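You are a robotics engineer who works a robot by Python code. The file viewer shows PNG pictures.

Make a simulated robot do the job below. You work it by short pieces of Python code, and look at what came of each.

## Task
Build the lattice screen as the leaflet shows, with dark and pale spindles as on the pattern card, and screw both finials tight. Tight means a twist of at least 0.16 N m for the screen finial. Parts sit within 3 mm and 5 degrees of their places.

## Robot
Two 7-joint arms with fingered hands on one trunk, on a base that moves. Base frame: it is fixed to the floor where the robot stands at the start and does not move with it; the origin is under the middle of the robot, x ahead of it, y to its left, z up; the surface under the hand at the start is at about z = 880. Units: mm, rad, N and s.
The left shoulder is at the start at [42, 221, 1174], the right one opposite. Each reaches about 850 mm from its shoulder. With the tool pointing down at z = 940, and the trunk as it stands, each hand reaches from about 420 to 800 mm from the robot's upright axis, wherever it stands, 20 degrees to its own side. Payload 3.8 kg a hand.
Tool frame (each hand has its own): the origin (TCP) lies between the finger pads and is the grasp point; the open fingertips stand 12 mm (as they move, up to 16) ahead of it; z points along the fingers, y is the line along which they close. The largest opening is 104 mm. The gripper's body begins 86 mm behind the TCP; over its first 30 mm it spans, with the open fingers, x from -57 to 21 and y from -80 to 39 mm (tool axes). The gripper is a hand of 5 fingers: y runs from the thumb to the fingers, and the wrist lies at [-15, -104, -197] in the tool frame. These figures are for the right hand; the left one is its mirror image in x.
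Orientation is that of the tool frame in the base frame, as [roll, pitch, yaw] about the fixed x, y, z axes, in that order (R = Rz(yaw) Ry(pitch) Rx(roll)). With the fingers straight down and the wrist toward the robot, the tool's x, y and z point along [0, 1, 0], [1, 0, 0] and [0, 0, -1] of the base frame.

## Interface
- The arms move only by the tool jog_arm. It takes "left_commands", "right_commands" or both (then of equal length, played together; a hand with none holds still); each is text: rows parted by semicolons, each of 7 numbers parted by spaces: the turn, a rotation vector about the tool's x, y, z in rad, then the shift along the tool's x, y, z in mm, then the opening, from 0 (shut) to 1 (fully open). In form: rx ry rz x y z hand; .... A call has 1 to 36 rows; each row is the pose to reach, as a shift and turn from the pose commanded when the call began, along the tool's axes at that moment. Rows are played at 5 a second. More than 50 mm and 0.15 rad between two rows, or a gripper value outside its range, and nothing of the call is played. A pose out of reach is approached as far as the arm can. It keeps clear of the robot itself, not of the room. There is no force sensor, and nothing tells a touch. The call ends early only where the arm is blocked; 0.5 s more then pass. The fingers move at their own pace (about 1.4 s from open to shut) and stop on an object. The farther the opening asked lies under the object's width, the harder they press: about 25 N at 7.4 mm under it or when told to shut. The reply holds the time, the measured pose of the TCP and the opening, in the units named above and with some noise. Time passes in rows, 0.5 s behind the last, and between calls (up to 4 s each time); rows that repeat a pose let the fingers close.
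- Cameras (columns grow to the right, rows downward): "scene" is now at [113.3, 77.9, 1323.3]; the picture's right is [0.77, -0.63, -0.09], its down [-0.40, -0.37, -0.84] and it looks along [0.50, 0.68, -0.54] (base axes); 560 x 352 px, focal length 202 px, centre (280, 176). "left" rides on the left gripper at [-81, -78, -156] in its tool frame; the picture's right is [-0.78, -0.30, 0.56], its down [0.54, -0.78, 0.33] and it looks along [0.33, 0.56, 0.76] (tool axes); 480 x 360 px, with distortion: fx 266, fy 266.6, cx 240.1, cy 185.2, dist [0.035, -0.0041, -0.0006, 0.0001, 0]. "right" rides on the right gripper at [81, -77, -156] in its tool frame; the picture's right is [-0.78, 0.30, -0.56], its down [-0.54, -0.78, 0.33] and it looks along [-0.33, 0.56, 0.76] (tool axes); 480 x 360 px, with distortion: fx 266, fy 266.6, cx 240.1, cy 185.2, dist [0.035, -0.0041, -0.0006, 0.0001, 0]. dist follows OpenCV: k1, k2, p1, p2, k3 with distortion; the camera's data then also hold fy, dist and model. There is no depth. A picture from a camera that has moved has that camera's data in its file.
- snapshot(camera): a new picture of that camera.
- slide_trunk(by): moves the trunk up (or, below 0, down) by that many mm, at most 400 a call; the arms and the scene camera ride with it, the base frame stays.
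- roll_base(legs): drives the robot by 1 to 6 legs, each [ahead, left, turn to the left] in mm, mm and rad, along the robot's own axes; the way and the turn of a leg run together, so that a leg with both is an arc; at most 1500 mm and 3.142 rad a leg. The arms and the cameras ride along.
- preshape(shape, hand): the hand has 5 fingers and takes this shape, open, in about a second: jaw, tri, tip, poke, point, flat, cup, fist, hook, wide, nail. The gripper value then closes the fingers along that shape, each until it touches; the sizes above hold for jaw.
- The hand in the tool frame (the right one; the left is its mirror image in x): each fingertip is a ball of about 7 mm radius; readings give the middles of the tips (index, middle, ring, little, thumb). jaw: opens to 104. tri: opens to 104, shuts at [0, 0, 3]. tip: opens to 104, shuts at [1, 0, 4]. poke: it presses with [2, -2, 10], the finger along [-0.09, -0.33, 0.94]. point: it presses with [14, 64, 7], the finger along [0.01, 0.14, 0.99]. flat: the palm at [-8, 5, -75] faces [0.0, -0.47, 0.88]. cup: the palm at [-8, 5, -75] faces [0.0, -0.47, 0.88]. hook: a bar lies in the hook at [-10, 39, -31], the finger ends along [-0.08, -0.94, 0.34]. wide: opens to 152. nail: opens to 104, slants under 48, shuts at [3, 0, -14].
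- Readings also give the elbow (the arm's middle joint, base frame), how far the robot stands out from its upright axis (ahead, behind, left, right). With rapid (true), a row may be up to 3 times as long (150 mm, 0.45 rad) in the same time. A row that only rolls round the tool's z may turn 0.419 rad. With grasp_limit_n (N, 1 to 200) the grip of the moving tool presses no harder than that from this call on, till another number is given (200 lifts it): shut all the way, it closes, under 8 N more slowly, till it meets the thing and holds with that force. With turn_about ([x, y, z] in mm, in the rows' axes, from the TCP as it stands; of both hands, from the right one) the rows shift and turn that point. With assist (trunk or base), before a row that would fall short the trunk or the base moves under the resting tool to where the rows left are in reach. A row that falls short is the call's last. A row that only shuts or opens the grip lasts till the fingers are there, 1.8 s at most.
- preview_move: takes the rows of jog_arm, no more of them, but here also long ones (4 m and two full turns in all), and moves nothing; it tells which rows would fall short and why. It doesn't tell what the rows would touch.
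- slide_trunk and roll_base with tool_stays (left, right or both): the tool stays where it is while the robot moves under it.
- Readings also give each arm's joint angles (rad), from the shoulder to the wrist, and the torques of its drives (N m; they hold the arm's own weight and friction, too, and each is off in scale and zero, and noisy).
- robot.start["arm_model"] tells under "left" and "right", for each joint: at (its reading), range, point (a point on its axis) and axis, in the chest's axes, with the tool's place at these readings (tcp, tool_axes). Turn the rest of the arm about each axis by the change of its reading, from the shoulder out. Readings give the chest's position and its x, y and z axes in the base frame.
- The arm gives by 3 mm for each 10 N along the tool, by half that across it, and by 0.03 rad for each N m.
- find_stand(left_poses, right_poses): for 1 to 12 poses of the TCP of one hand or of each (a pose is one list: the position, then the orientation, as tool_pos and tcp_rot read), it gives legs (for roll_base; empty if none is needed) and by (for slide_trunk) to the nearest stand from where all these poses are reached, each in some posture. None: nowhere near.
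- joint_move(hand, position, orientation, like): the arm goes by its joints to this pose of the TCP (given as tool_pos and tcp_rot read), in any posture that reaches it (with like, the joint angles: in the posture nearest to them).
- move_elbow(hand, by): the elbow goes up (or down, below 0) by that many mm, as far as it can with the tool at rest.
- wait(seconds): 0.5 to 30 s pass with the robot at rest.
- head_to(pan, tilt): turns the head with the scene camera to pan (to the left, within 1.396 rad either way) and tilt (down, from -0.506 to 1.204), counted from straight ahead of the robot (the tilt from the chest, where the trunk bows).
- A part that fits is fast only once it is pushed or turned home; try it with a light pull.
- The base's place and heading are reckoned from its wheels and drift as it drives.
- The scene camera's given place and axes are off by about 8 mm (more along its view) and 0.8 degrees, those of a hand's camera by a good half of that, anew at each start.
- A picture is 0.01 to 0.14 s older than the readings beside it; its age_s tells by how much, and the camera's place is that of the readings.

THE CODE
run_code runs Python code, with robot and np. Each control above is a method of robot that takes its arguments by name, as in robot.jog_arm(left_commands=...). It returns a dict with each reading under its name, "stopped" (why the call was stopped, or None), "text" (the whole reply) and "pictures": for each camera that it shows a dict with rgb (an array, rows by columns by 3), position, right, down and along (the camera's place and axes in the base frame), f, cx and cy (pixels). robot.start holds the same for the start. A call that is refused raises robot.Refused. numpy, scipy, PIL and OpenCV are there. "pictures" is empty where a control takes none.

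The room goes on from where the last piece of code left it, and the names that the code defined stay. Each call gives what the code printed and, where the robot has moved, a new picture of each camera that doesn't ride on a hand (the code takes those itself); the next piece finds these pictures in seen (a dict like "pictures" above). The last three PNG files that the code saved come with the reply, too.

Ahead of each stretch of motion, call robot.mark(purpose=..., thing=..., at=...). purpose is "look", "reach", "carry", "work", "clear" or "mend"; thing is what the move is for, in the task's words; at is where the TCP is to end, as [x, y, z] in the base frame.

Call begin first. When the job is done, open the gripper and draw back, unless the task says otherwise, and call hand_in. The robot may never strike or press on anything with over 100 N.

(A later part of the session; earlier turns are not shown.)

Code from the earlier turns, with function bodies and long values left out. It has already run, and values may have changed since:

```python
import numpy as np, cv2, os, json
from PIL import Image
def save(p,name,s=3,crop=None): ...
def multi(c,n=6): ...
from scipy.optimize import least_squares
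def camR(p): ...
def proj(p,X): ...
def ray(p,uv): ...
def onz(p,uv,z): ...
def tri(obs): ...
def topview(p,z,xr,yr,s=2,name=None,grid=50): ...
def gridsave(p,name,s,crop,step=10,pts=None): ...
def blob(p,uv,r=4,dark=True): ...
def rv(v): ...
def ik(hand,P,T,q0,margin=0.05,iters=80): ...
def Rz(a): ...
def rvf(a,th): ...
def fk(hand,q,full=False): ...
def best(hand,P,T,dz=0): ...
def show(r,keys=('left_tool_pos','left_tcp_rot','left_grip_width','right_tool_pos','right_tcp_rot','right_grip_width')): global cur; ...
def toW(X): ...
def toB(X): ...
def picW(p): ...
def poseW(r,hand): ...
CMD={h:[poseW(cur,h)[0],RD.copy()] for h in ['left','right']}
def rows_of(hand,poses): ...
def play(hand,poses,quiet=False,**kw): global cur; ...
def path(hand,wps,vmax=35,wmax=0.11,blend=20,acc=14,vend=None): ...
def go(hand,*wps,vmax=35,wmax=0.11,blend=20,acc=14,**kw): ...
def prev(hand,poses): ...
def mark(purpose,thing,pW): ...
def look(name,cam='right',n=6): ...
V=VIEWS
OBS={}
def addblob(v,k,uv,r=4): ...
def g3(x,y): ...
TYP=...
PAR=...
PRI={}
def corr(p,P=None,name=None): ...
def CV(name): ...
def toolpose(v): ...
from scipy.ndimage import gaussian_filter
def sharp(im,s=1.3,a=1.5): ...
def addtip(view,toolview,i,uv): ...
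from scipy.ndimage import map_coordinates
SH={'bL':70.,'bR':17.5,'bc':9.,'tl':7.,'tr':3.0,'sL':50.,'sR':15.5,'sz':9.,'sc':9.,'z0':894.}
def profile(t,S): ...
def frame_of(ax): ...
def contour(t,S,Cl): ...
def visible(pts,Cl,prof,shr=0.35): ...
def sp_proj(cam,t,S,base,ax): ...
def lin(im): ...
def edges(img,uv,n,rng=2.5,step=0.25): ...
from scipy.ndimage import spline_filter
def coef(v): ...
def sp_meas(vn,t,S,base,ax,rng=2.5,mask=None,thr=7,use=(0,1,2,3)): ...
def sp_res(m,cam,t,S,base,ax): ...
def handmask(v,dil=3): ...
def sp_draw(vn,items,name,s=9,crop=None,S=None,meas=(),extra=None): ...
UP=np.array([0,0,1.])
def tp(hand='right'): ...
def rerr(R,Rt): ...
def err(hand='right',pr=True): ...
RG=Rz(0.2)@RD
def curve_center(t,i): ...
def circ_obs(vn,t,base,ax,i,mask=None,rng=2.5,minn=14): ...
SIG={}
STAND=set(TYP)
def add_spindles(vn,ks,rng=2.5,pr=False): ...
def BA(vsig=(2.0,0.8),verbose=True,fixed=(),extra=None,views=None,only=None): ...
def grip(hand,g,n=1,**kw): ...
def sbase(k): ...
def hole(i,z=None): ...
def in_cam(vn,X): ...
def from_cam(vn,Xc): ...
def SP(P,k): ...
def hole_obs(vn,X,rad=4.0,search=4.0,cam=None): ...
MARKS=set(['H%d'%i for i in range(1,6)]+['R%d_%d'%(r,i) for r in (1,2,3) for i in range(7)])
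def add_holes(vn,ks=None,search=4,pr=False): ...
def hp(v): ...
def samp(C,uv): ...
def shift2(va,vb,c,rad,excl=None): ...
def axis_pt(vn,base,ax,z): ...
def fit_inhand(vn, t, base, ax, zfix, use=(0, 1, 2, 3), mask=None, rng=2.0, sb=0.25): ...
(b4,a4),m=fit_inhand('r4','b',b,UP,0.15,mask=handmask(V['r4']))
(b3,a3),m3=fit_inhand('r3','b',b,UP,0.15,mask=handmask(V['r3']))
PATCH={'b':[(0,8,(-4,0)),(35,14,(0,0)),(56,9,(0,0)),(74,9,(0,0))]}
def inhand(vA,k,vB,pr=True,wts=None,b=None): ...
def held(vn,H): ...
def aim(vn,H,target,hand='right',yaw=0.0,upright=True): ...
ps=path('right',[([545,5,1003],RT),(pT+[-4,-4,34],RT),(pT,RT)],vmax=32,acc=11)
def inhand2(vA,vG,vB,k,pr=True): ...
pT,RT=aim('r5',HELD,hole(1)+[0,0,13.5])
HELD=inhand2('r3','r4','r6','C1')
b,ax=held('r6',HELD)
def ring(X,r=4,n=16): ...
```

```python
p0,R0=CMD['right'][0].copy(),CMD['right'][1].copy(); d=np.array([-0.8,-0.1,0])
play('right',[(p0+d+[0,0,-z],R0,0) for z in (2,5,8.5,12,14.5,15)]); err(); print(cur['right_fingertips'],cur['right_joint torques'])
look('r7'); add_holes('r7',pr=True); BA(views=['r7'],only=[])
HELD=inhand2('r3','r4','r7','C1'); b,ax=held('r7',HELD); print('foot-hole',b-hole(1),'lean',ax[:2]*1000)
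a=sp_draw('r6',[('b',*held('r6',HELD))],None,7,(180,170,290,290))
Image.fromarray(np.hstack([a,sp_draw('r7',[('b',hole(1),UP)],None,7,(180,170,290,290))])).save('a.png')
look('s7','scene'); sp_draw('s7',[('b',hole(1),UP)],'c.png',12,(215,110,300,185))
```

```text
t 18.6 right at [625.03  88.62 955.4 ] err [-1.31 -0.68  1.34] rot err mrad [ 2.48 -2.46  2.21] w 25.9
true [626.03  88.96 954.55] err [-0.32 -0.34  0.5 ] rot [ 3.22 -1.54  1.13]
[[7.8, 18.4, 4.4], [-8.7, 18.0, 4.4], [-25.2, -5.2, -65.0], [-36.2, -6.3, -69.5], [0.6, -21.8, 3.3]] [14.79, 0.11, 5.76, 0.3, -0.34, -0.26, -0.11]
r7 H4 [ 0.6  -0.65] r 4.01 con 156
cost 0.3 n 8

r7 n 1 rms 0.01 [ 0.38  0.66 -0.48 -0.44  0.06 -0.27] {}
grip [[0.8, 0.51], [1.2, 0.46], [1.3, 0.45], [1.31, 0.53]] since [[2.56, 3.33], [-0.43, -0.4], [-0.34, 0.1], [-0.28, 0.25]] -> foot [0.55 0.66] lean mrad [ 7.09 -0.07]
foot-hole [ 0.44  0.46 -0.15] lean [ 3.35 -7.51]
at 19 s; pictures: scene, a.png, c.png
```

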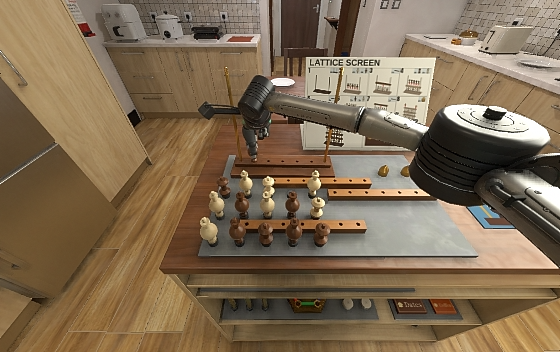

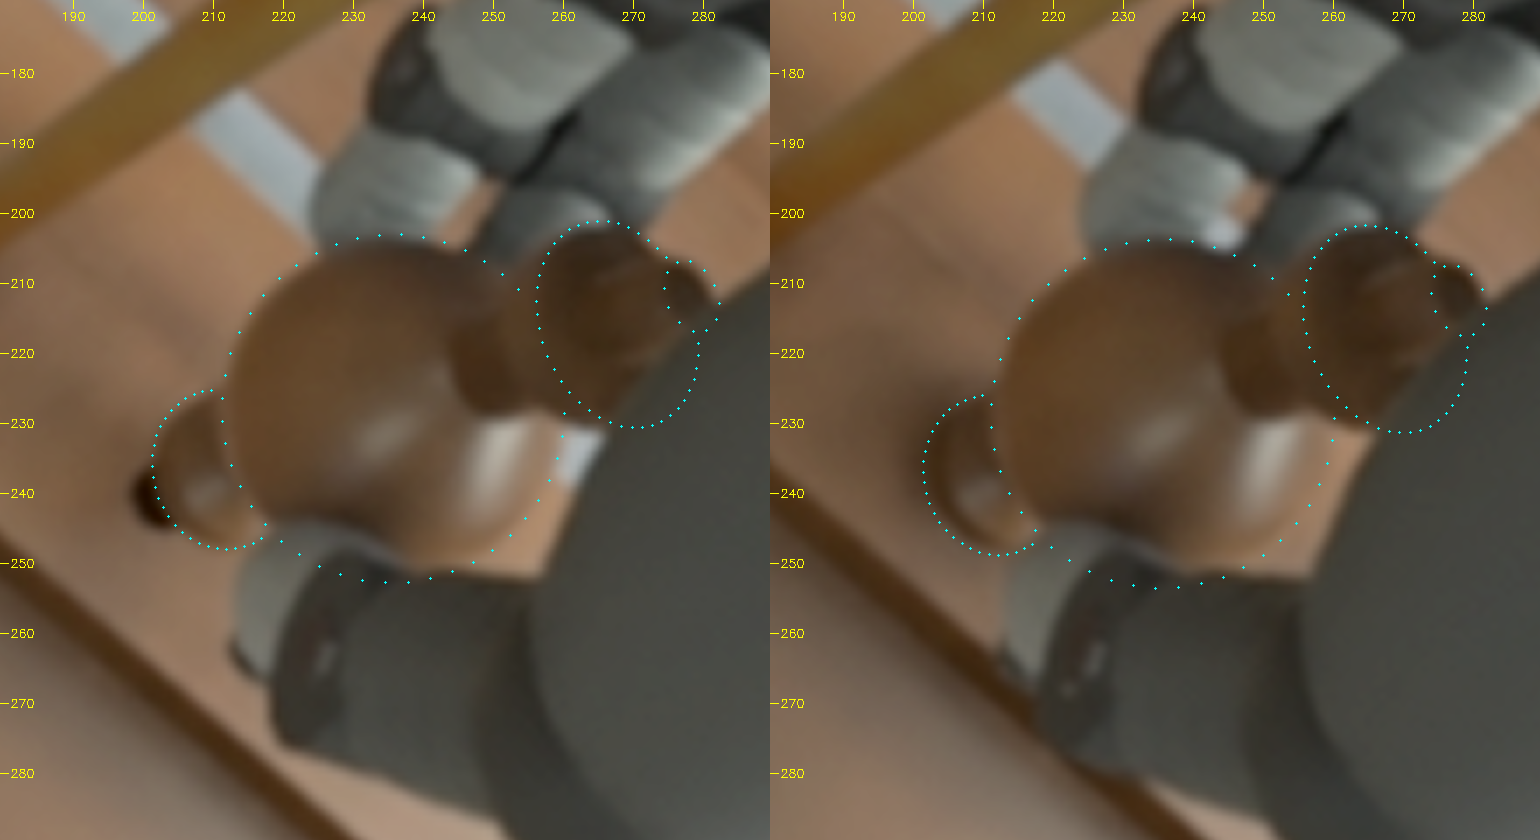

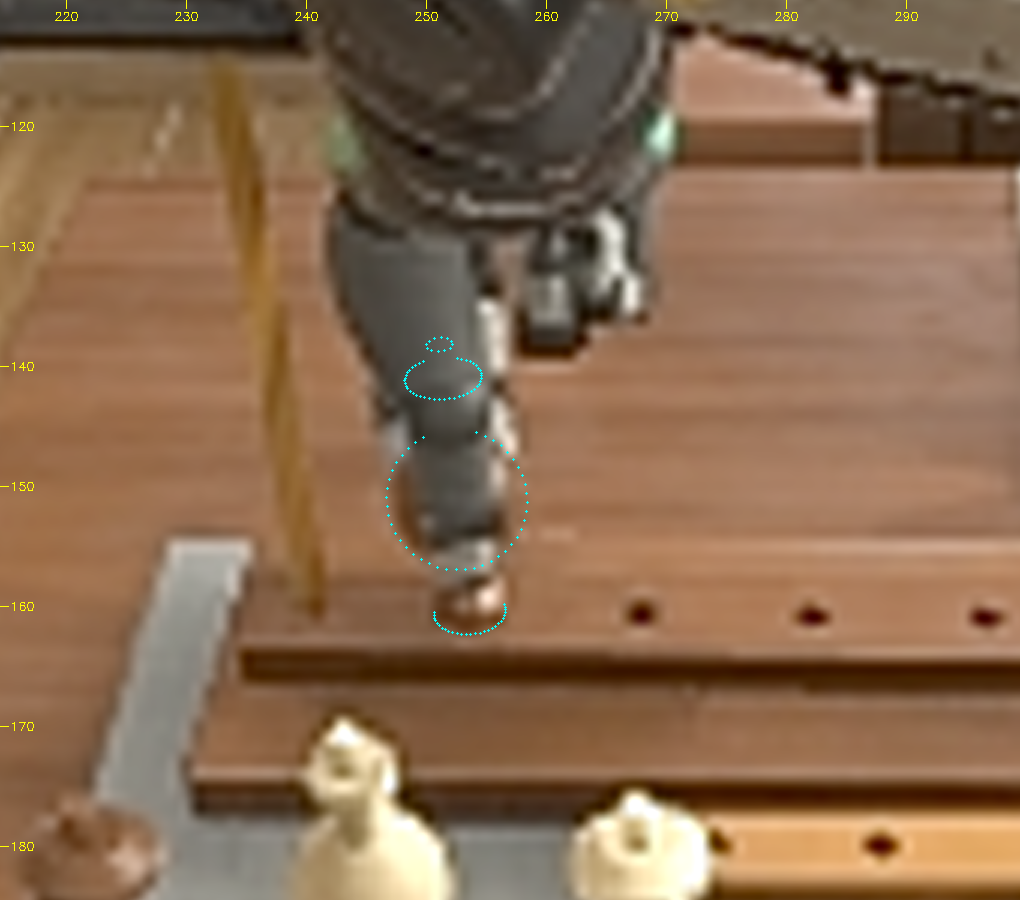

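```python
def goff(t='b'): return np.array([0.7,-0.1,PAR['zball']+4.0]) 
def gpose(k): return np.array([PAR[k+'x'],PAR[k+'y'],0])+goff(TYP[k][0])
p0,R0=CMD['right'][0].copy(),CMD['right'][1].copy()
mark('clear','dark spindle',p0+[0,0,65])
grip('right',0.5,quiet=True)
G=gpose('C3'); mark('reach','pale spindle',G)
go('right',(p0+[0,0,78],R0),(G+[0,0,88],RG),(G,RG),vmax=32,acc=11,blend=22); err()
look('r8'); add_holes('r8',pr=True); BA(views=['r8'],only=[]); add_spindles('r8',['C3','C4','B3','B4','B2'],2.5,pr=True); BA(views=['r8'],only=[])
def truepose(vn):
    p,R=toolpose(vn); e=np.array([PAR['%s/%d'%(vn,i)] for i in range(6)]); dR=rv(e[:3]/1e3); c=V[vn]['position']
    return c+e[3:]+dR@(p-c),dR@R
p,R=truepose('r8'); print('ball in tool',(SP(PAR,'cC30')-p)@R,'track',p-G)
gridsave(V['r8'],'b.png',3,(0,0,480,360),20)
```

```text
t 23.1 right at [507.78  97.32 937.2 ] err [-0.99  0.01 -0.19] rot err mrad [ 2.28 -1.16  1.2 ] w 51.9
true [509.03  96.1  936.67] err [ 0.26 -1.21 -0.72] rot [ 3.19 -4.07 -0.51]
r8 R1_2 [ 1.12 -0.12] r 3.97 con 175
r8 hC1 [ 0.86 -0.46] r 4.24 con 99
cost 2.4 n 10

r8 n 2 rms 0.10 [ 0.91  1.97  1.63 -0.38 -0.18 -0.48] {}
r8 cC30 [0.93 0.9 ] -0.08 0.14
r8 cC40 [ 1.72 -0.27] -0.57 0.12
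r8 cC42 [ 1.67 -0.63] -0.37 0.20
r8 cB31 [1.47 1.53] -0.18 0.41
r8 cB40 [2.88 1.38] 0.12 0.09
cost 27.0 n 20

r8 n 7 rms 0.54 [-3.64  5.36  1.09 -0.19  1.69 -0.17] {'cC40': array([-0.02,  1.26]), 'cC42': array([-0.24,  1.17])}
ball in tool [0.09 0.02 2.85] track [-0.7   0.01 -1.15]
at 23 s; pictures: scene, b.png
```

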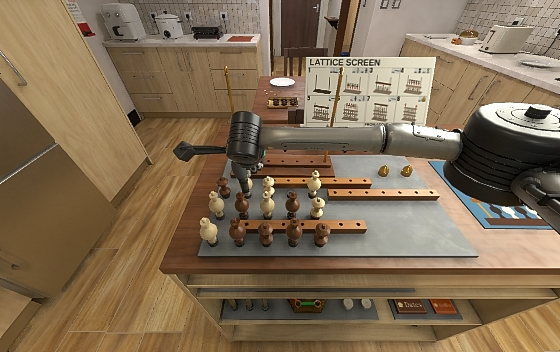

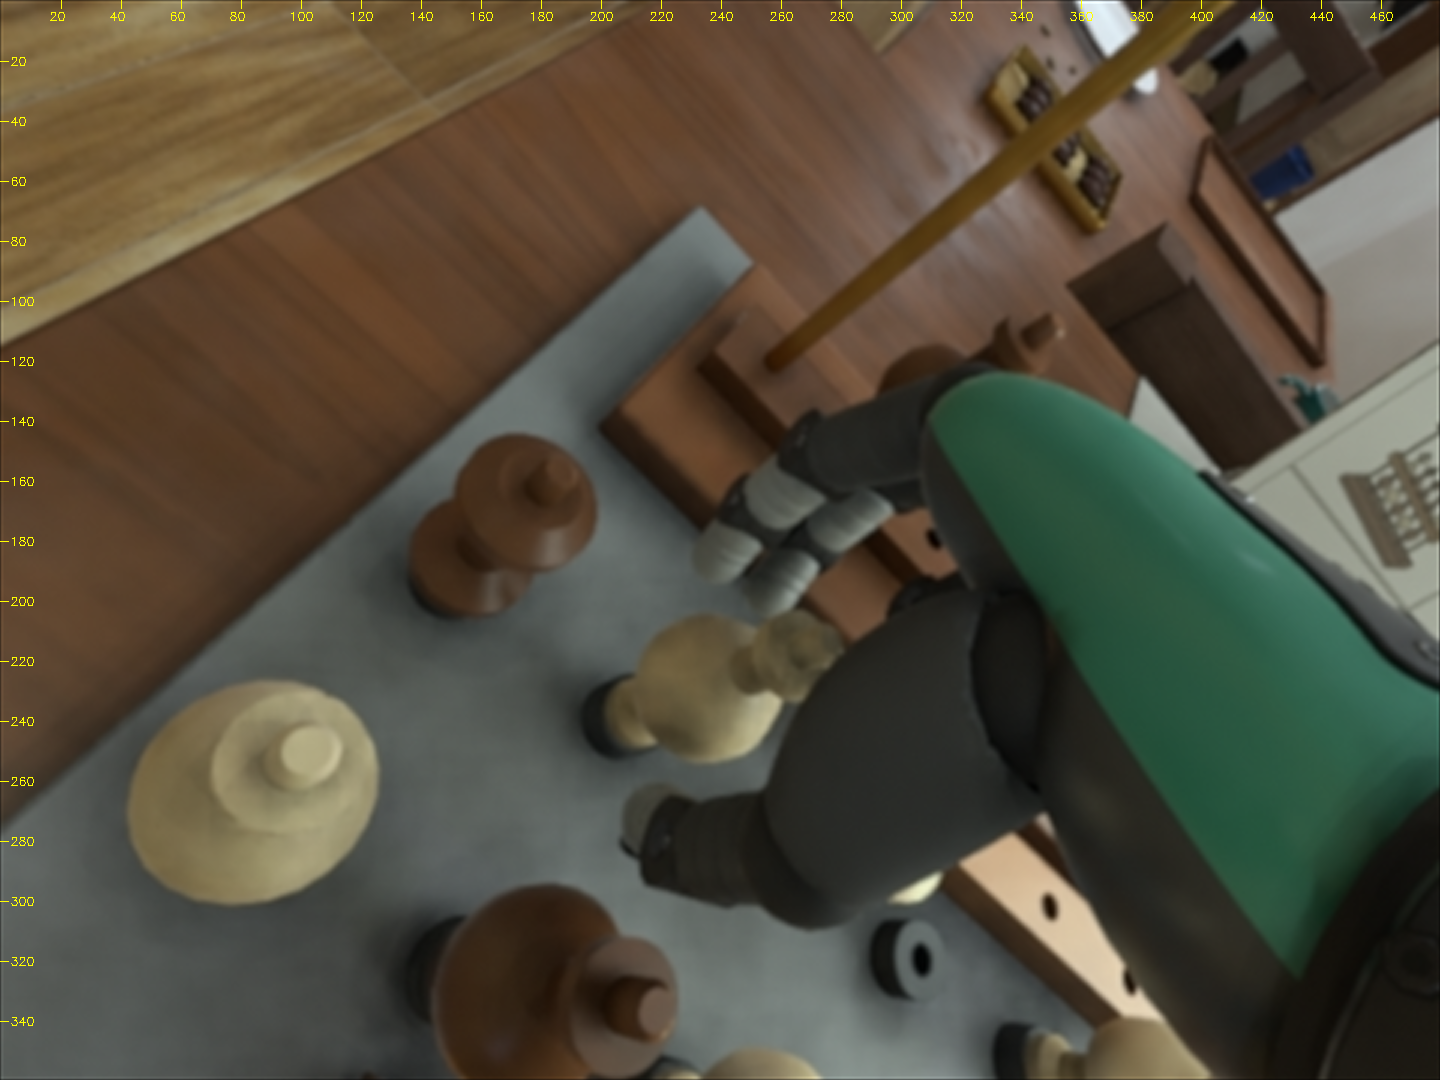

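```python
def scr(P,X):
    a=P['syaw']/1e3; c,s=np.cos(a),np.sin(a); return np.array([P['sx']+X[0]*c-X[1]*s,P['sy']+X[0]*s+X[1]*c,X[2]])
def unscr(X):
    a=PAR['syaw']/1e3; c,s=np.cos(a),np.sin(a); d=X[:2]-[PAR['sx'],PAR['sy']]; return np.array([d[0]*c+d[1]*s,-d[0]*s+d[1]*c,X[2]])
def g3t(v,a): return (V[v],np.array(g3(*a)))
def ctri(lst): return tri([(CV(v),np.array(g3(*a))) for v,a in lst])
for nm,l in {'plinthFL':[('r2',(238,275)),('r5',(264,204)),('r3',(285,75)),('r6',(267,719)),('r8',(613,412))],'plinthBL':[('r6',(519,473)),('r8',(757,262)),('r1',(458,289))],
  'stripFL':[('r2',(342,231)),('r5',(373,160)),('r6',(410,626)),('r8',(710,354))],'matBL':[('r2',(400,118)),('r5',(428,54)),('r6',(470,389)),('r8',(702,206)),('r1',(421,239))]}.items():
    X,e=ctri(l); print(nm,X,unscr(X),np.abs(e).max())
```

```text
plinthFL [577.45 156.11 900.97] [-48.43 154.06 900.97] 1.6841433670112451
plinthBL [676.11 154.8  900.79] [ 50.24 153.88 900.79] 0.6205876035526643
stripFL [611.71 147.19 912.63] [-14.07 145.53 912.63] 1.112132859915448
matBL [697.79 185.77 884.56] [ 71.57 185.1  884.56] 0.70668421377286
at 23 s; pictures: none, as the robot has not moved
```

```python
PAR.update(sw=14.5,pf=49.5,pb=50.,pz=901.5,mz=885.,mly=187.,mla=8.,mbx=699.,pl=154.5,dLx=0,dLy=0,dRx=0,dRy=0,dL0x=0,dL0y=0,dR0x=0,dR0y=0)
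for k in ['dLx','dLy','dRx','dRy']: PRI[k]=(0,3)
for k in ['dL0x','dL0y','dR0x','dR0y']: PRI[k]=(0,0.15)
PRI['pl']=(154.5,2);PRI['pz']=(901.5,2);PRI['mz']=(885,2)
def linept(P,n,s):
    if n=='SF': return scr(P,[-P['sw'],s,P['sz']])
    if n=='PF': return scr(P,[-P['pf'],s,P['pz']])
    if n=='PB': return scr(P,[P['pb'],s,P['pz']])
    if n=='ML': return np.array([600+s,P['mly']+s*P['mla']/1e3,P['mz']])
    if n=='MB': return np.array([P['mbx']-s*P['mla']/1e3,s,P['mz']])
    if n=='DL': return scr(P,[P['dL0x']+P['dLx']*s/1e3,2*P['p']+P['e']+P['dL0y']+P['dLy']*s/1e3,P['sz']+s])
    if n=='DR': return scr(P,[P['dR0x']+P['dRx']*s/1e3,-2*P['p']-P['e']+P['dR0y']+P['dRy']*s/1e3,P['sz']+s])
SP3=SP
def SP(P,k):
    if k[0]=='L': _,n,s=k.split(':'); return linept(P,n,float(s))
    return SP3(P,k)
LINES={'SF':np.arange(-130,131,26),'PB':np.arange(-140,141,35),'ML':np.arange(-240,81,40),'MB':np.array([-400,-340,-280,-220,-180,-60,0,60,120,170]),'DL':np.arange(15,241,25),'DR':np.arange(15,241,25)}
NRM={}
HANDPOLY={}
def hand_poly_mask(v):
    m=np.zeros((360,480),np.uint8)
    pts=np.array([(1440,680),(1200,460),(990,350),(930,362),(760,430),(680,530),(655,600),(600,680),(590,800),(580,880),(570,1000),(700,985),(830,925),(1050,830),(1180,1080),(1440,1080)])/3.
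    if v['w']<70: pts=np.array([(1440,680),(1200,460),(990,350),(930,362),(760,420),(680,520),(655,600),(595,680),(595,840),(640,910),(830,945),(1050,830),(1180,1080),(1440,1080)])/3.
    if v['cam']=='left': pts=np.array([(0,720),(250,490),(440,390),(640,440),(715,490),(700,560),(640,680),(760,830),(850,930),(850,1020),(690,990),(410,830),(260,1080),(0,1080)])/3.
    cv2.fillPoly(m,[pts.round().astype(np.int32)],1); return m>0
def line_obs(vn,n,s,rng=2.5,mask=None,rod_r=3.2):
    cam=CV(vn); X=linept(PAR,n,s); dist=np.linalg.norm(X-cam['position'])
    if (X-cam['position'])@cam['along']<40: return None
    ss=s+np.linspace(-1,1,7)*min(10,6*dist/266); uv=proj(cam,np.array([linept(PAR,n,q) for q in ss])); H,W_=V[vn]['rgb'].shape[:2]
    if uv[:,0].min()<8 or uv[:,1].min()<8 or uv[:,0].max()>W_-9 or uv[:,1].max()>H-9: return None
    t=uv[-1]-uv[0]; t/=np.linalg.norm(t); nn=np.array([t[1],-t[0]]); N=np.tile(nn,(7,1)); C=coef(V[vn])
    if n[0]=='D':
        w=np.cross(UP,X-cam['position']); w/=np.linalg.norm(w); sides=[proj(cam,np.array([linept(PAR,n,q)+sg*rod_r*w for q in ss])) for sg in (1,-1)]
    else: sides=[uv]
    offs=[];mg=[]
    for u in sides:
        if u.min()<5 or u[:,0].max()>W_-6 or u[:,1].max()>H-6: return None
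        if mask is not None and mask[u[:,1].round().astype(int),u[:,0].round().astype(int)].any(): return None
        off,mag,ok=edges(C,u,N,rng); ok&=mag>7
        if ok.sum()<6 or np.std(off[ok])>0.25: return None
        offs.append(np.mean(off[ok])); mg.append(mag[ok].mean())
    wd=None
    if n[0]=='D':
        w0=(sides[0][3]-sides[1][3])@nn; wd=abs(w0+offs[0]-offs[1])/abs(w0)*rod_r
        if abs(wd-rod_r)>0.8: return None
    return uv[3]+nn*np.mean(offs),nn,min(mg),wd
def add_lines(vn,names=None,rng=2.0,pr=False):
    for k in [k for k in OBS if k[0]==vn and k[1][0]=='L' and (names is None or k[1].split(':')[1] in names)]: del OBS[k]
    mask=hand_poly_mask(V[vn]) if V[vn]['cam']!='scene' else None; out={}
    for n in (names or LINES):
        for s in LINES[n]:
            o=line_obs(vn,n,s,rng,mask)
            if o is None: continue
            k='L:%s:%g'%(n,s); OBS[(vn,k)]=o[0]; NRM[(vn,k)]=o[1]; SIG[(vn,k)]=0.35 if n[0]=='D' else 0.25
            out.setdefault(n,[]).append((int(s),round(float((o[0]-proj(CV(vn),SP(PAR,k)))@o[1]),2))+((round(float(o[3]),2),) if o[3] else ()))
    if pr: print(vn,out)
def BA(vsig=(2.0,0.8),verbose=True,fixed=(),extra=None,views=None,only=None):
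    vs=sorted(set(v for v,k in OBS if views is None or v in views))
    for v in vs:
        for i in range(6):
            PAR.setdefault('%s/%d'%(v,i),0.); PRI['%s/%d'%(v,i)]=(0,vsig[0] if i<3 else vsig[1])
    keys=[k for k in PAR if k not in fixed and (('/' not in k and (only is None or k in only)) or ('/' in k and k.split('/')[0] in vs))]
    byv={v:[(k,uv) for (w,k),uv in OBS.items() if w==v] for v in vs}
    SG={v:np.array([SIG.get((v,k),0.7 if k[0]=='f' else (0.25 if V[v]['cam']=='scene' else 0.12)) for k,uv in byv[v]]) for v in vs}
    PJ={v:np.array([np.array([NRM[(v,k)],[0,0]]) if k[0]=='L' else np.eye(2) for k,uv in byv[v]]) for v in vs}
    UV={v:np.array([uv for k,uv in byv[v]]) for v in vs}
    allk=sorted(set(k for v in vs for k,uv in byv[v])); ai={k:i for i,k in enumerate(allk)}; IDX={v:[ai[k] for k,uv in byv[v]] for v in vs}
    pk=[i for i,k in enumerate(keys) if k in PRI]; pm=np.array([PRI[keys[i]][0] for i in pk]); ps=np.array([PRI[keys[i]][1] for i in pk])
    def pts(P): return np.array([SP(P,k) for k in allk])
    def rv_(c,v,X): return np.einsum('nij,nj->ni',PJ[v],proj(c,X[IDX[v]])-UV[v])
    off=np.r_[0,np.cumsum([2*len(byv[v]) for v in vs])]
    def f(x):
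        P=dict(PAR); P.update(zip(keys,x)); X=pts(P)
        res=[(rv_(corr(V[v],P,v),v,X)/SG[v][:,None]).ravel() for v in vs]+[(x[pk]-pm)/ps]
        if extra: res.append(extra(P))
        return np.concatenate(res)
    def jac(x):
        P=dict(PAR); P.update(zip(keys,x)); X=pts(P); f0=f(x); J=np.zeros((len(f0),len(x))); h=1e-3
        cams={v:corr(V[v],P,v) for v in vs}
        for j,k in enumerate(keys):
            P[k]+=h
            if '/' in k: vv=[k.split('/')[0]]; X1=X; cam=True
            elif k[0]=='m' and k[1:-1] in('right','left','scene'): vv=[v for v in vs if V[v]['cam']==k[1:-1]]; X1=X; cam=True
            else:
                X1=pts(P); ch=set(np.where(np.any(X1!=X,1))[0]); vv=[v for v in vs if ch&set(IDX[v])]; cam=False
            for v in vv:
                i=vs.index(v); c=corr(V[v],P,v) if cam else cams[v]
                J[off[i]:off[i+1],j]=((rv_(c,v,X1)/SG[v][:,None]).ravel()-f0[off[i]:off[i+1]])/h
            if extra: J[off[-1]+len(pk):,j]=(extra(P)-f0[off[-1]+len(pk):])/h
            P[k]-=h
        for r_,j in enumerate(pk): J[off[-1]+r_,j]=1/ps[r_]
        return J
    x=np.array([PAR[k] for k in keys],float)
    for it in range(12):   # reweighted Gauss-Newton, Cauchy loss on the picture terms
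        r=f(x); J=jac(x); w=np.ones(len(r)); w[:off[-1]]=1/(1+(r[:off[-1]]/(2.0 if it>1 else 6.0))**2)
        Hh=J.T@(J*w[:,None])+1e-6*np.eye(len(x)); dx=-np.linalg.solve(Hh,J.T@(w*r)); x=x+dx
        if it>3 and np.abs(dx).max()<0.02: break
    PAR.update(zip(keys,x)); cov=np.linalg.inv(Hh); sd=dict(zip(keys,np.sqrt(np.diag(cov))))
    X=pts(PAR); D={v:dict(zip([k for k,uv in byv[v]],rv_(corr(V[v],PAR,v),v,X))) for v in vs}
    if verbose:
        if only is None or len(only): print('  '.join('%s=%.2f(%.2f)'%(k,PAR[k],sd[k]) for k in keys if '/' not in k and abs(sd[k]-PRI.get(k,(0,0))[1])>1e-3 and sd[k]<500 and (k[:2] not in TYP or only)))
        for v in vs:
            E=np.linalg.norm(np.array(list(D[v].values())),axis=1)
            print(v,'n',len(E),'med %.2f'%np.median(E),np.array([PAR['%s/%d'%(v,i)] for i in range(6)]),'out',[k for k,e in D[v].items() if np.abs(e).max()>0.8])
    return D,sd
HV=['r0','r1','r2','r3','r4','r5','r6','r7','r8']
for v in HV: add_lines(v,rng=3.0,pr=v in('r2','r6'))
D,sd=BA(verbose=False)
for v in HV: add_lines(v,rng=1.5,pr=v in('r2','r6'))
for v in ['s0','s2']: add_lines(v,['DL','DR'],rng=1.5,pr=True)
add_spindles('r8',['C3','C4','B3','B4'],1.8)
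D,sd=BA()
```

```text
r2 {'SF': [(0, 1.29), (26, 1.33), (52, 1.33), (78, 1.39), (104, 1.37), (130, 1.38)], 'PB': [(0, -0.39), (35, -0.35), (70, -0.47), (105, -0.45), (140, -0.53)], 'ML': [(-40, -1.84), (0, -1.58), (40, -1.49), (80, -1.36)], 'MB': [(0, -0.41), (60, -0.41), (120, -0.46)], 'DL': [(15, 0.09, 3.74), (40, 0.17, 3.8), (65, 0.08, 3.65), (90, -0.08, 3.69)]}
r6 {'SF': [(-26, 1.98), (0, 2.03), (104, 2.14), (130, 2.23)], 'PB': [(-140, 0.5), (-105, 0.3), (105, -0.29), (140, -0.41)], 'ML': [(0, -2.04), (40, -1.74), (80, -1.56)], 'MB': [(-180, -0.27), (170, -0.58)], 'DL': [(15, 0.55, 3.8), (40, 0.53, 3.71), (65, 0.46, 3.78)]}
r2 {'SF': [(0, -0.03), (26, -0.02), (52, -0.04), (78, -0.01), (104, -0.07), (130, -0.09)], 'PB': [(0, 0.11), (35, 0.17), (70, 0.07), (105, 0.1)], 'ML': [(-40, -0.01), (0, 0.04), (40, -0.04), (80, -0.06)], 'MB': [(0, 0.03), (60, 0.03), (120, -0.02)], 'DL': [(15, 0.06, 3.74), (40, 0.14, 3.8), (65, 0.04, 3.65), (90, -0.12, 3.69)]}
r6 {'SF': [(-26, -0.09), (0, -0.05), (104, 0.04), (130, 0.12)], 'PB': [(-140, 0.12), (-105, -0.01), (-70, 0.26), (105, -0.28), (140, -0.34)], 'ML': [(-40, -0.44), (0, -0.01), (40, 0.05), (80, 0.05)], 'MB': [(-180, 0.09), (170, 0.23)], 'DL': [(15, 0.01, 3.8), (40, 0.02, 3.71), (65, -0.06, 3.77)]}
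s0 {'DR': [(15, 0.21, 3.25), (140, 0.19, 3.61), (165, -0.05, 3.95), (215, 0.04, 3.77)]}
s2 {'DR': [(140, 0.06, 3.27)]}
sx=624.96(1.11)  sy=1.27(0.83)  syaw=-12.06(3.17)  sz=915.26(0.92)  p=44.00(0.03)  e=40.01(0.04)  rz=905.43(0.93)  R1x=550.92(1.15)  R1y=-102.31(0.79)  R1a=7.63(3.13)  R2x=506.68(1.38)  R2y=-265.78(0.82)  R2a=8.15(3.27)  R3x=405.33(1.12)  R3y=-44.20(0.89)  R3a=7.71(3.13)  mright0=-16.44(1.94)  mright1=4.87(1.48)  mright2=-0.91(2.49)  mright3=-1.31(0.82)  mright4=2.96(0.90)  mright5=5.15(1.26)  mscene0=-9.57(2.03)  mscene1=-6.32(2.72)  mscene2=-4.90(2.45)  mscene3=-3.69(1.60)  mscene4=5.63(1.22)  mscene5=-0.41(1.37)  fox=-0.02(0.68)  foy=0.08(0.68)  foz=0.26(0.65)  zball=932.07(0.94)  zcol=966.88(0.94)  zs1=941.77(0.98)  zs0=906.21(1.01)  zh=896.87(0.97)  sw=16.39(0.07)  pb=46.26(0.30)  pz=905.01(0.95)  mz=885.01(0.95)  mly=184.45(0.83)  mla=8.79(3.10)  mbx=699.35(1.17)  dLx=-0.11(2.68)  dLy=0.41(1.58)  dRx=0.15(2.95)  dRy=0.59(2.20)  dL0x=-0.01(0.14)  dL0y=0.06(0.10)  dR0y=0.02(0.15)
r0 n 61 med 0.08 [-0.12 -1.23 -1.44 -0.19 -0.12 -0.23] out ['cA22', 'cC42']
r1 n 54 med 0.08 [-0.78  0.22  0.95  0.76 -0.61  0.66] out ['cC42']
r2 n 43 med 0.06 [ 0.1  -1.45  0.58 -0.44 -0.08  1.19] out ['cC10']
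r3 n 27 med 0.06 [ 0.86  1.88 -0.46  0.63  0.56 -0.87] out []
r4 n 24 med 0.06 [ 0.9   1.63 -0.48  0.58  0.54 -0.95] out []
r5 n 40 med 0.06 [ 0.62 -0.99 -0.32 -0.45 -0.87  1.12] out []
r6 n 19 med 0.09 [-1.81 -0.    0.41  0.15 -0.53 -0.45] out []
r7 n 17 med 0.09 [-0.36 -0.46 -0.14 -0.51 -0.05 -0.59] out []
r8 n 21 med 0.11 [-0.34  1.    0.26 -0.58  1.07 -0.06] out []
s0 n 42 med 0.11 [ 0.18  0.09  0.17 -0.06 -0.02  0.13] out ['fr0_1']
s1 n 20 med 0.10 [-0.12  0.07  0.04  0.04  0.03 -0.15] out []
s2 n 37 med 0.12 [-0.05  0.04 -0.05 -0.03  0.02 -0.02] out ['fr2_0', 'cC40']
at 23 s; pictures: none, as the robot has not moved
```

```python
line_obs.__defaults__=(2.5,None,3.75)
def locate(vn,sp=True,pr=True,lines=None):
    for i in range(6): PAR.setdefault('%s/%d'%(vn,i),0.)
    add_holes(vn,search=4); add_lines(vn,lines,rng=3.0)
    if any(k[0]==vn for k in OBS): BA(views=[vn],only=[],verbose=False)
    add_lines(vn,lines,rng=1.5)
    if sp: add_spindles(vn,[k for k in STAND if np.linalg.norm(SP(PAR,'h'+k)[:2]-V[vn]['position'][:2])<170],1.8)
    BA(views=[vn],only=[],verbose=pr)
NV=[9]
def shot(cam='right',loc=True,**kw):
    n=cam[0]+str(NV[0]); NV[0]+=1; look(n,cam,8)
    for i in range(6): PAR['%s/%d'%(n,i)]=0.
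    if loc: locate(n,**kw)
    return n
def hover_report(k,vA,vG,tgt,name='a.png'):
    global HELD,vH
    vH=shot(); HELD=inhand2(vA,vG,vH,k); b,ax=held(vH,HELD); print(vH,'foot-hole',b-tgt,'lean',ax[:2]*1000)
    o=hole_obs(vH,tgt,4.0,2)
    if o is not None: print('target hole seen at',onz(CV(vH),o[0],tgt[2])-tgt)
    t=TYP[k][0]; c=proj(CV(vH),b+ax*20).astype(int)
    sp_draw(vH,[(t,b,ax)],name,8,(c[0]-55,c[1]-50,c[0]+65,c[1]+50),extra=proj(CV(vH),ring(tgt)))
    return b,ax
vA='r8'; grip('right',0.0,grasp_limit_n=12); print(cur['right_fingertips'])
STAND.discard('C3'); vG=shot()
HELD=inhand2(vA,vG,vG,'C3'); tgt=hole(2)
pT,RT=aim(vG,HELD,tgt+[0,0,22]); p0=CMD['right'][0].copy()
mark('carry','pale spindle',pT-[0,0,22])
go('right',(p0+[0,0,66],RG),(pT+[-25,3,32],RT),(pT+[0,0,22],RT),(pT,RT),vmax=32,acc=9,blend=24)
MARKS.add('hC3'); MARKS.discard('H1')
b,ax=hover_report('C3',vA,vG,tgt)
```

```text
t 24.6 right at [507.71  97.44 937.  ] err [-1.06  0.14 -0.39] rot err mrad [ 2.28 -1.16  1.2 ] w 26.7
[[9.1, 17.9, 4.5], [-9.3, 20.1, 3.9], [-25.3, -6.9, -55.6], [-35.5, -8.2, -61.5], [-0.6, -24.2, 2.7]]
r9 n 20 med 0.08 [-0.05  1.44  0.42 -0.53  0.93  0.02] out []
grip [[0.22, -0.91], [0.37, -1.21], [0.31, -0.97], [0.43, 0.13]] since [[0.0, 0.0], [0.0, 0.0], [0.0, 0.0], [0.0, 0.0]] -> foot [ 0.24 -1.22] lean mrad [ 2.34 11.56]
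t 27.3 right at [624.77  45.82 978.1 ] err [-0.34 -0.16  0.13] rot err mrad [0.27 3.58 0.21] w 25.0
r10 n 23 med 0.12 [ 0.14 -0.62 -0.84 -0.67 -0.67  0.33] out []
grip [[0.22, -0.91], [0.37, -1.21], [0.31, -0.97], [0.43, 0.13]] since [[1.0, -1.22], [0.5, -0.31], [0.3, 0.13], [0.08, -0.12]] -> foot [ 0.64 -1.43] lean mrad [ 2.34 11.56]
r10 foot-hole [-0.04 -0.58 22.76] lean [3.65 4.3 ]
target hole seen at [-0.25  0.09  0.  ]
at 27 s; pictures: scene, a.png
```

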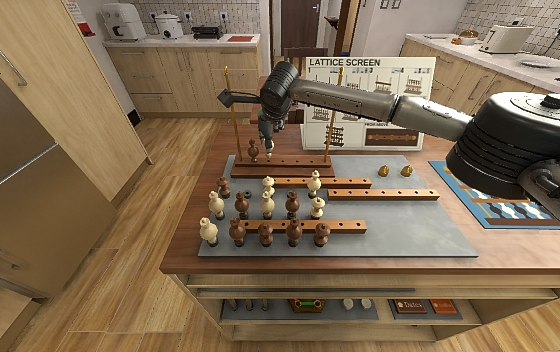

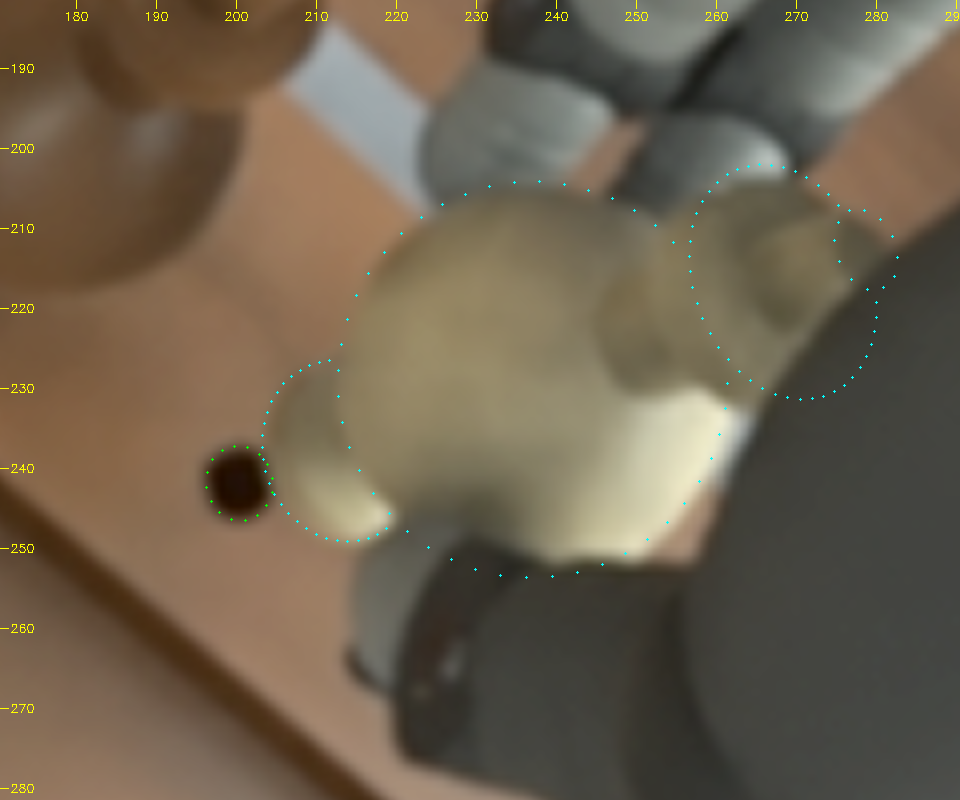

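```python
def insert(k,vA,vG,tgt,d,push=1.6,name='a.png'):
    """d: foot minus hole"""
    global HELD
    p0,R0=CMD['right'][0].copy(),CMD['right'][1].copy(); h=d[2]; c=np.array([-d[0],-d[1],0])
    zs=[h*0.8,h*0.55,8,4,1,-push] if h>17 else [h*0.8,8,4,1,-push]
    play('right',[(p0+c+[0,0,z-h],R0,0) for z in zs])
    v=shot(); HELD=inhand2(vA,vG,v,k); b,ax=held(v,HELD); print(v,'foot-hole',b-tgt,'lean',ax[:2]*1000)
    t=TYP[k][0]; c=proj(CV(v),tgt+UP*20).astype(int)
    sp_draw(v,[(t,tgt,UP)],name,8,(c[0]-55,c[1]-50,c[0]+65,c[1]+50))
    return b-tgt
(b2,a2),m=fit_inhand(vH,'b',b,ax,0.1,sb=0.5,mask=handmask(V[vH])); print(b2-tgt,a2*1000)
insert('C3',vA,vG,tgt,(b+b2)/2-tgt+[0.2,-0.05,0])
```

```text
[ 0.13 -0.7  22.77] [ -6.65  -3.38 999.97]
t 28.7 right at [623.76  47.04 955.2 ] err [-1.1   0.37  1.6 ] rot err mrad [ 0.08 -0.54 -0.83] w 24.8
r11 n 20 med 0.09 [-2.22 -1.26 -0.02 -0.33  0.18 -0.7 ] out []
grip [[0.22, -0.91], [0.37, -1.21], [0.31, -0.97], [0.43, 0.13]] since [[2.0, -0.87], [0.92, -0.45], [0.72, 0.39], [0.43, -0.09]] -> foot [ 1.06 -1.49] lean mrad [ 2.34 11.56]
r11 foot-hole [-0.28  0.29 -0.41] lean [1.18 3.37]
at 29 s; pictures: scene, a.png
```

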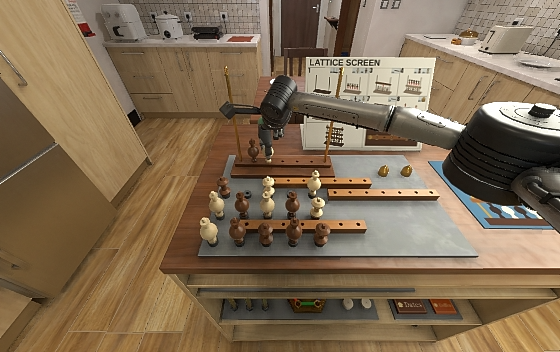

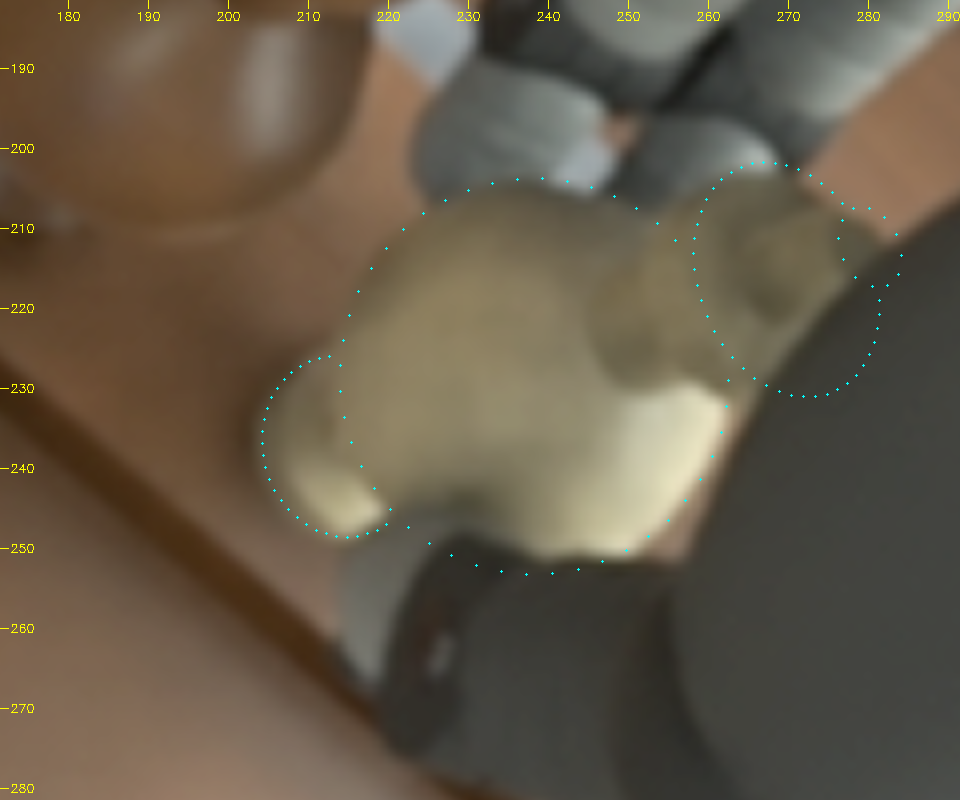

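```python
NAME={'bd':'dark spindle','bp':'pale spindle','sd':'dark spindle','sp':'pale spindle'}
def release_and_reach(kold,k,zsafe,Rg=None,G=None,op=0.5,up=78):
    global vA
    Rg=RG if Rg is None else Rg
    p0,R0=CMD['right'][0].copy(),CMD['right'][1].copy()
    mark('clear',NAME[TYP[kold]],p0+[0,0,up]); grip('right',op,quiet=True)
    G=gpose(k) if G is None else G; mark('reach',NAME[TYP[k]],G)
    go('right',(p0+[0,0,up],R0),(np.r_[G[:2],zsafe],Rg),(G,Rg),vmax=34,acc=11,blend=22)
    return at_grasp(k)
def at_grasp(k):
    global vA
    vA=shot(); BA(views=[v for v in HV if any(kk[1:3]==k for (w,kk) in OBS if w==v and kk[0]=='c')]+[vA],only=[k+'x',k+'y'],verbose=False); HV.append(vA)
    p,R=truepose(vA); X=SP(PAR,'c%s0'%k); d=(X-p)@R; print(k,'in tool',d,'track',p-CMD['right'][0], 'seen' if (vA,'c%s0'%k) in OBS else 'NOT SEEN')
    return d
def grab_and_carry(k,tgt,zsafe,force=12,hov=22,mid=None):
    global vG
    grip('right',0.0,grasp_limit_n=force); print(cur['right_fingertips'])
    STAND.discard(k); vG=shot(pr=False)
    H=inhand2(vA,vG,vG,k,pr=False)
    pT,RT=aim(vG,H,tgt+[0,0,hov]); p0,R0=CMD['right'][0].copy(),CMD['right'][1].copy()
    mark('carry',NAME[TYP[k]],pT-[0,0,hov])
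    zt=max(zsafe,pT[2]+25)
    go('right',(np.r_[p0[:2],zsafe],R0),*( [(np.array(mid),RT)] if mid is not None else []),(np.r_[pT[:2],zt],RT),(pT,RT),vmax=34,acc=9,blend=26)
    MARKS.add('h'+k)
    b,ax=hover_report(k,vA,vG,tgt)
    (b2,a2),m=fit_inhand(vH,TYP[k][0],b,ax,0.1,sb=0.5,mask=handmask(V[vH])); print('edge fit',b2-tgt,a2[:2]*1000)
    return b,b2
MARKS.discard('H2')
d=release_and_reach('C3','B3',1025)
if np.abs(d[:2]).max()<1.6: tgt=hole(3); b,b2=grab_and_carry('B3',tgt,1022)
```

```text
t 33.9 right at [438.5   95.61 937.7 ] err [-1.24 -0.94  1.63] rot err mrad [ 2.63  2.15 -1.79] w 52.2
r12 n 24 med 0.11 [ 0.59 -1.14 -0.38 -1.05  0.73 -0.35] out []
B3 in tool [0.82 0.42 3.17] track [-0.99 -0.7  -0.83] seen
t 35.4 right at [438.77  95.84 937.5 ] err [-0.97 -0.7   1.43] rot err mrad [ 2.63  2.15 -1.79] w 26.0
[[9.5, 18.0, 3.4], [-8.7, 18.0, 3.3], [-25.2, -7.3, -57.7], [-36.6, -8.0, -62.5], [0.3, -24.5, 3.2]]
t 38.9 right at [626.39   0.12 977.8 ] err [ 0.87 -1.17  1.07] rot err mrad [-3.51  0.33 -1.79] w 24.1
r14 n 23 med 0.15 [ 0.62 -0.95  1.28 -0.57 -0.05 -0.03] out []
grip [[0.04, -0.75], [-0.05, -0.54], [-0.07, -0.55], [-0.07, -0.13]] since [[1.91, 0.85], [0.66, -0.18], [0.56, -0.19], [0.61, -0.13]] -> foot [ 0.67 -0.94] lean mrad [-1.58  7.15]
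r14 foot-hole [ 0.63 -1.4  22.12] lean [-2.42  6.79]
edge fit [ 0.49 -1.46 22.12] [-11.82   1.94]
at 39 s; pictures: scene, a.png
```

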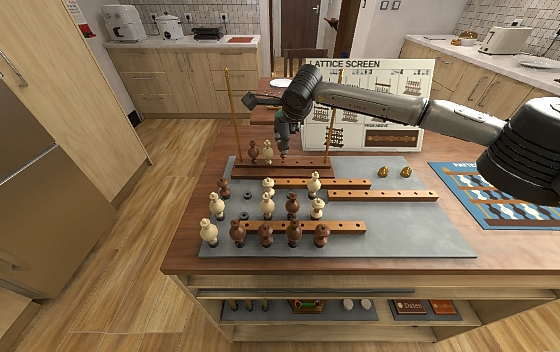

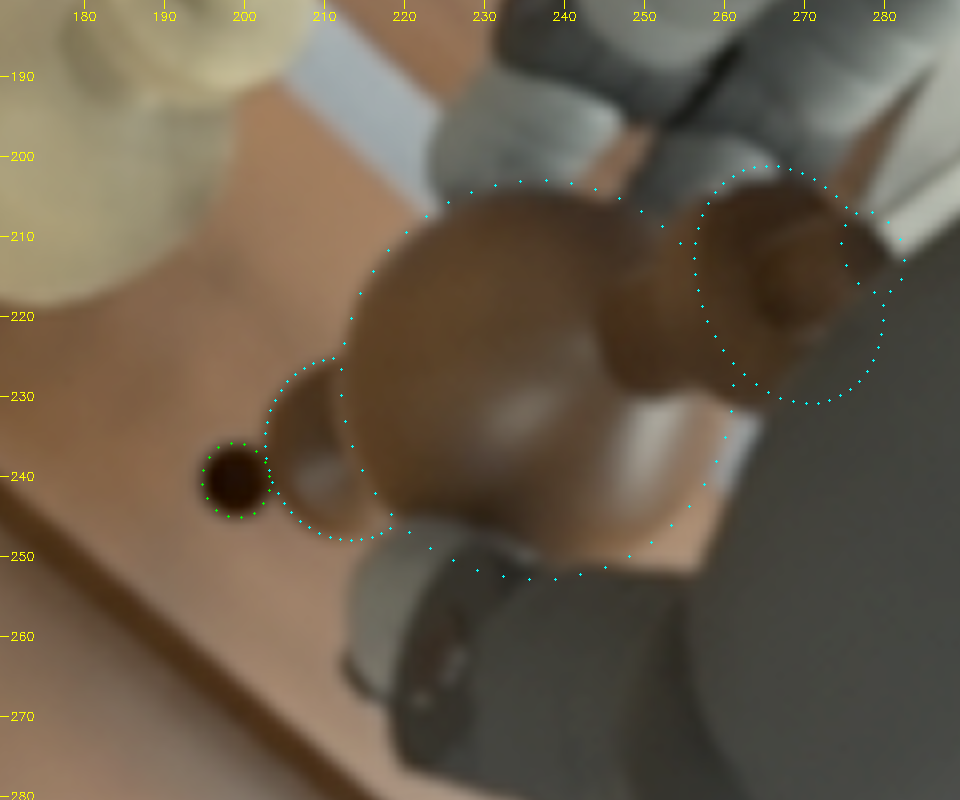

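```python
d=insert('B3',vA,vG,tgt,(b+b2)/2-tgt+[-0.15,0,0],name='b.png')
if abs(d[2])<1.2 and np.abs(d[:2]).max()<1.3:
    MARKS.discard('H3')
    d=release_and_reach('B3','C0',1025)
    if np.abs(d[:2]).max()<1.6: tgt=hole(4); b,b2=grab_and_carry('C0',tgt,1000)
```

```text
t 40.3 right at [624.64   0.92 954.4 ] err [-0.47 -1.8   1.39] rot err mrad [-3.51  0.33 -1.79] w 24.9
r15 n 19 med 0.17 [ 0.35 -1.32  0.43  0.51 -0.77  0.15] out []
grip [[0.04, -0.75], [-0.05, -0.54], [-0.07, -0.55], [-0.07, -0.13]] since [[-4.73, 2.19], [0.92, -0.64], [1.12, -0.4], [1.18, -0.2]] -> foot [ 1.05 -1.09] lean mrad [-1.58  7.15]
r15 foot-hole [ 1.06  0.63 -0.38] lean [-2.6   6.76]
t 44.9 right at [508.23 -80.38 936.8 ] err [-2.84 -0.64  0.73] rot err mrad [ 3.21  4.31 -1.79] w 51.3
r16 n 26 med 0.08 [ 0.37 -0.31  1.65 -0.3   0.96  0.57] out ['L:PB:-70']
C0 in tool [0.29 1.46 4.  ] track [-2.46 -0.4   0.  ] seen
t 46.6 right at [508.38 -80.22 936.7 ] err [-2.69 -0.47  0.63] rot err mrad [ 3.61  2.35 -1.79] w 26.2
[[8.6, 17.4, 3.7], [-7.6, 19.1, 2.8], [-25.0, -7.3, -60.2], [-36.4, -8.1, -66.2], [0.3, -23.7, 3.1]]
t 49.0 right at [625.01 -41.11 977.4 ] err [-1.69  0.33  0.97] rot err mrad [-0.85  3.67  0.27] w 25.8
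r18 n 17 med 0.18 [-0.27 -1.05 -0.49 -0.8  -0.09  0.43] out []
grip [[-0.3, -1.2], [-1.99, -2.74], [-2.31, -2.43], [-0.33, -0.0]] since [[-0.36, -1.31], [0.36, -0.02], [0.46, -0.2], [-2.17, 0.53]] -> foot [-0.96 -2.13] lean mrad [-6.66 10.14]
r18 foot-hole [ 0.68  0.2  22.02] lean [-1.3   3.34]
target hole seen at [-0.23  0.13  0.  ]
edge fit [ 1.44  0.9  22.03] [-15.05 -28.03]
at 49 s; pictures: scene, b.png, a.png
```

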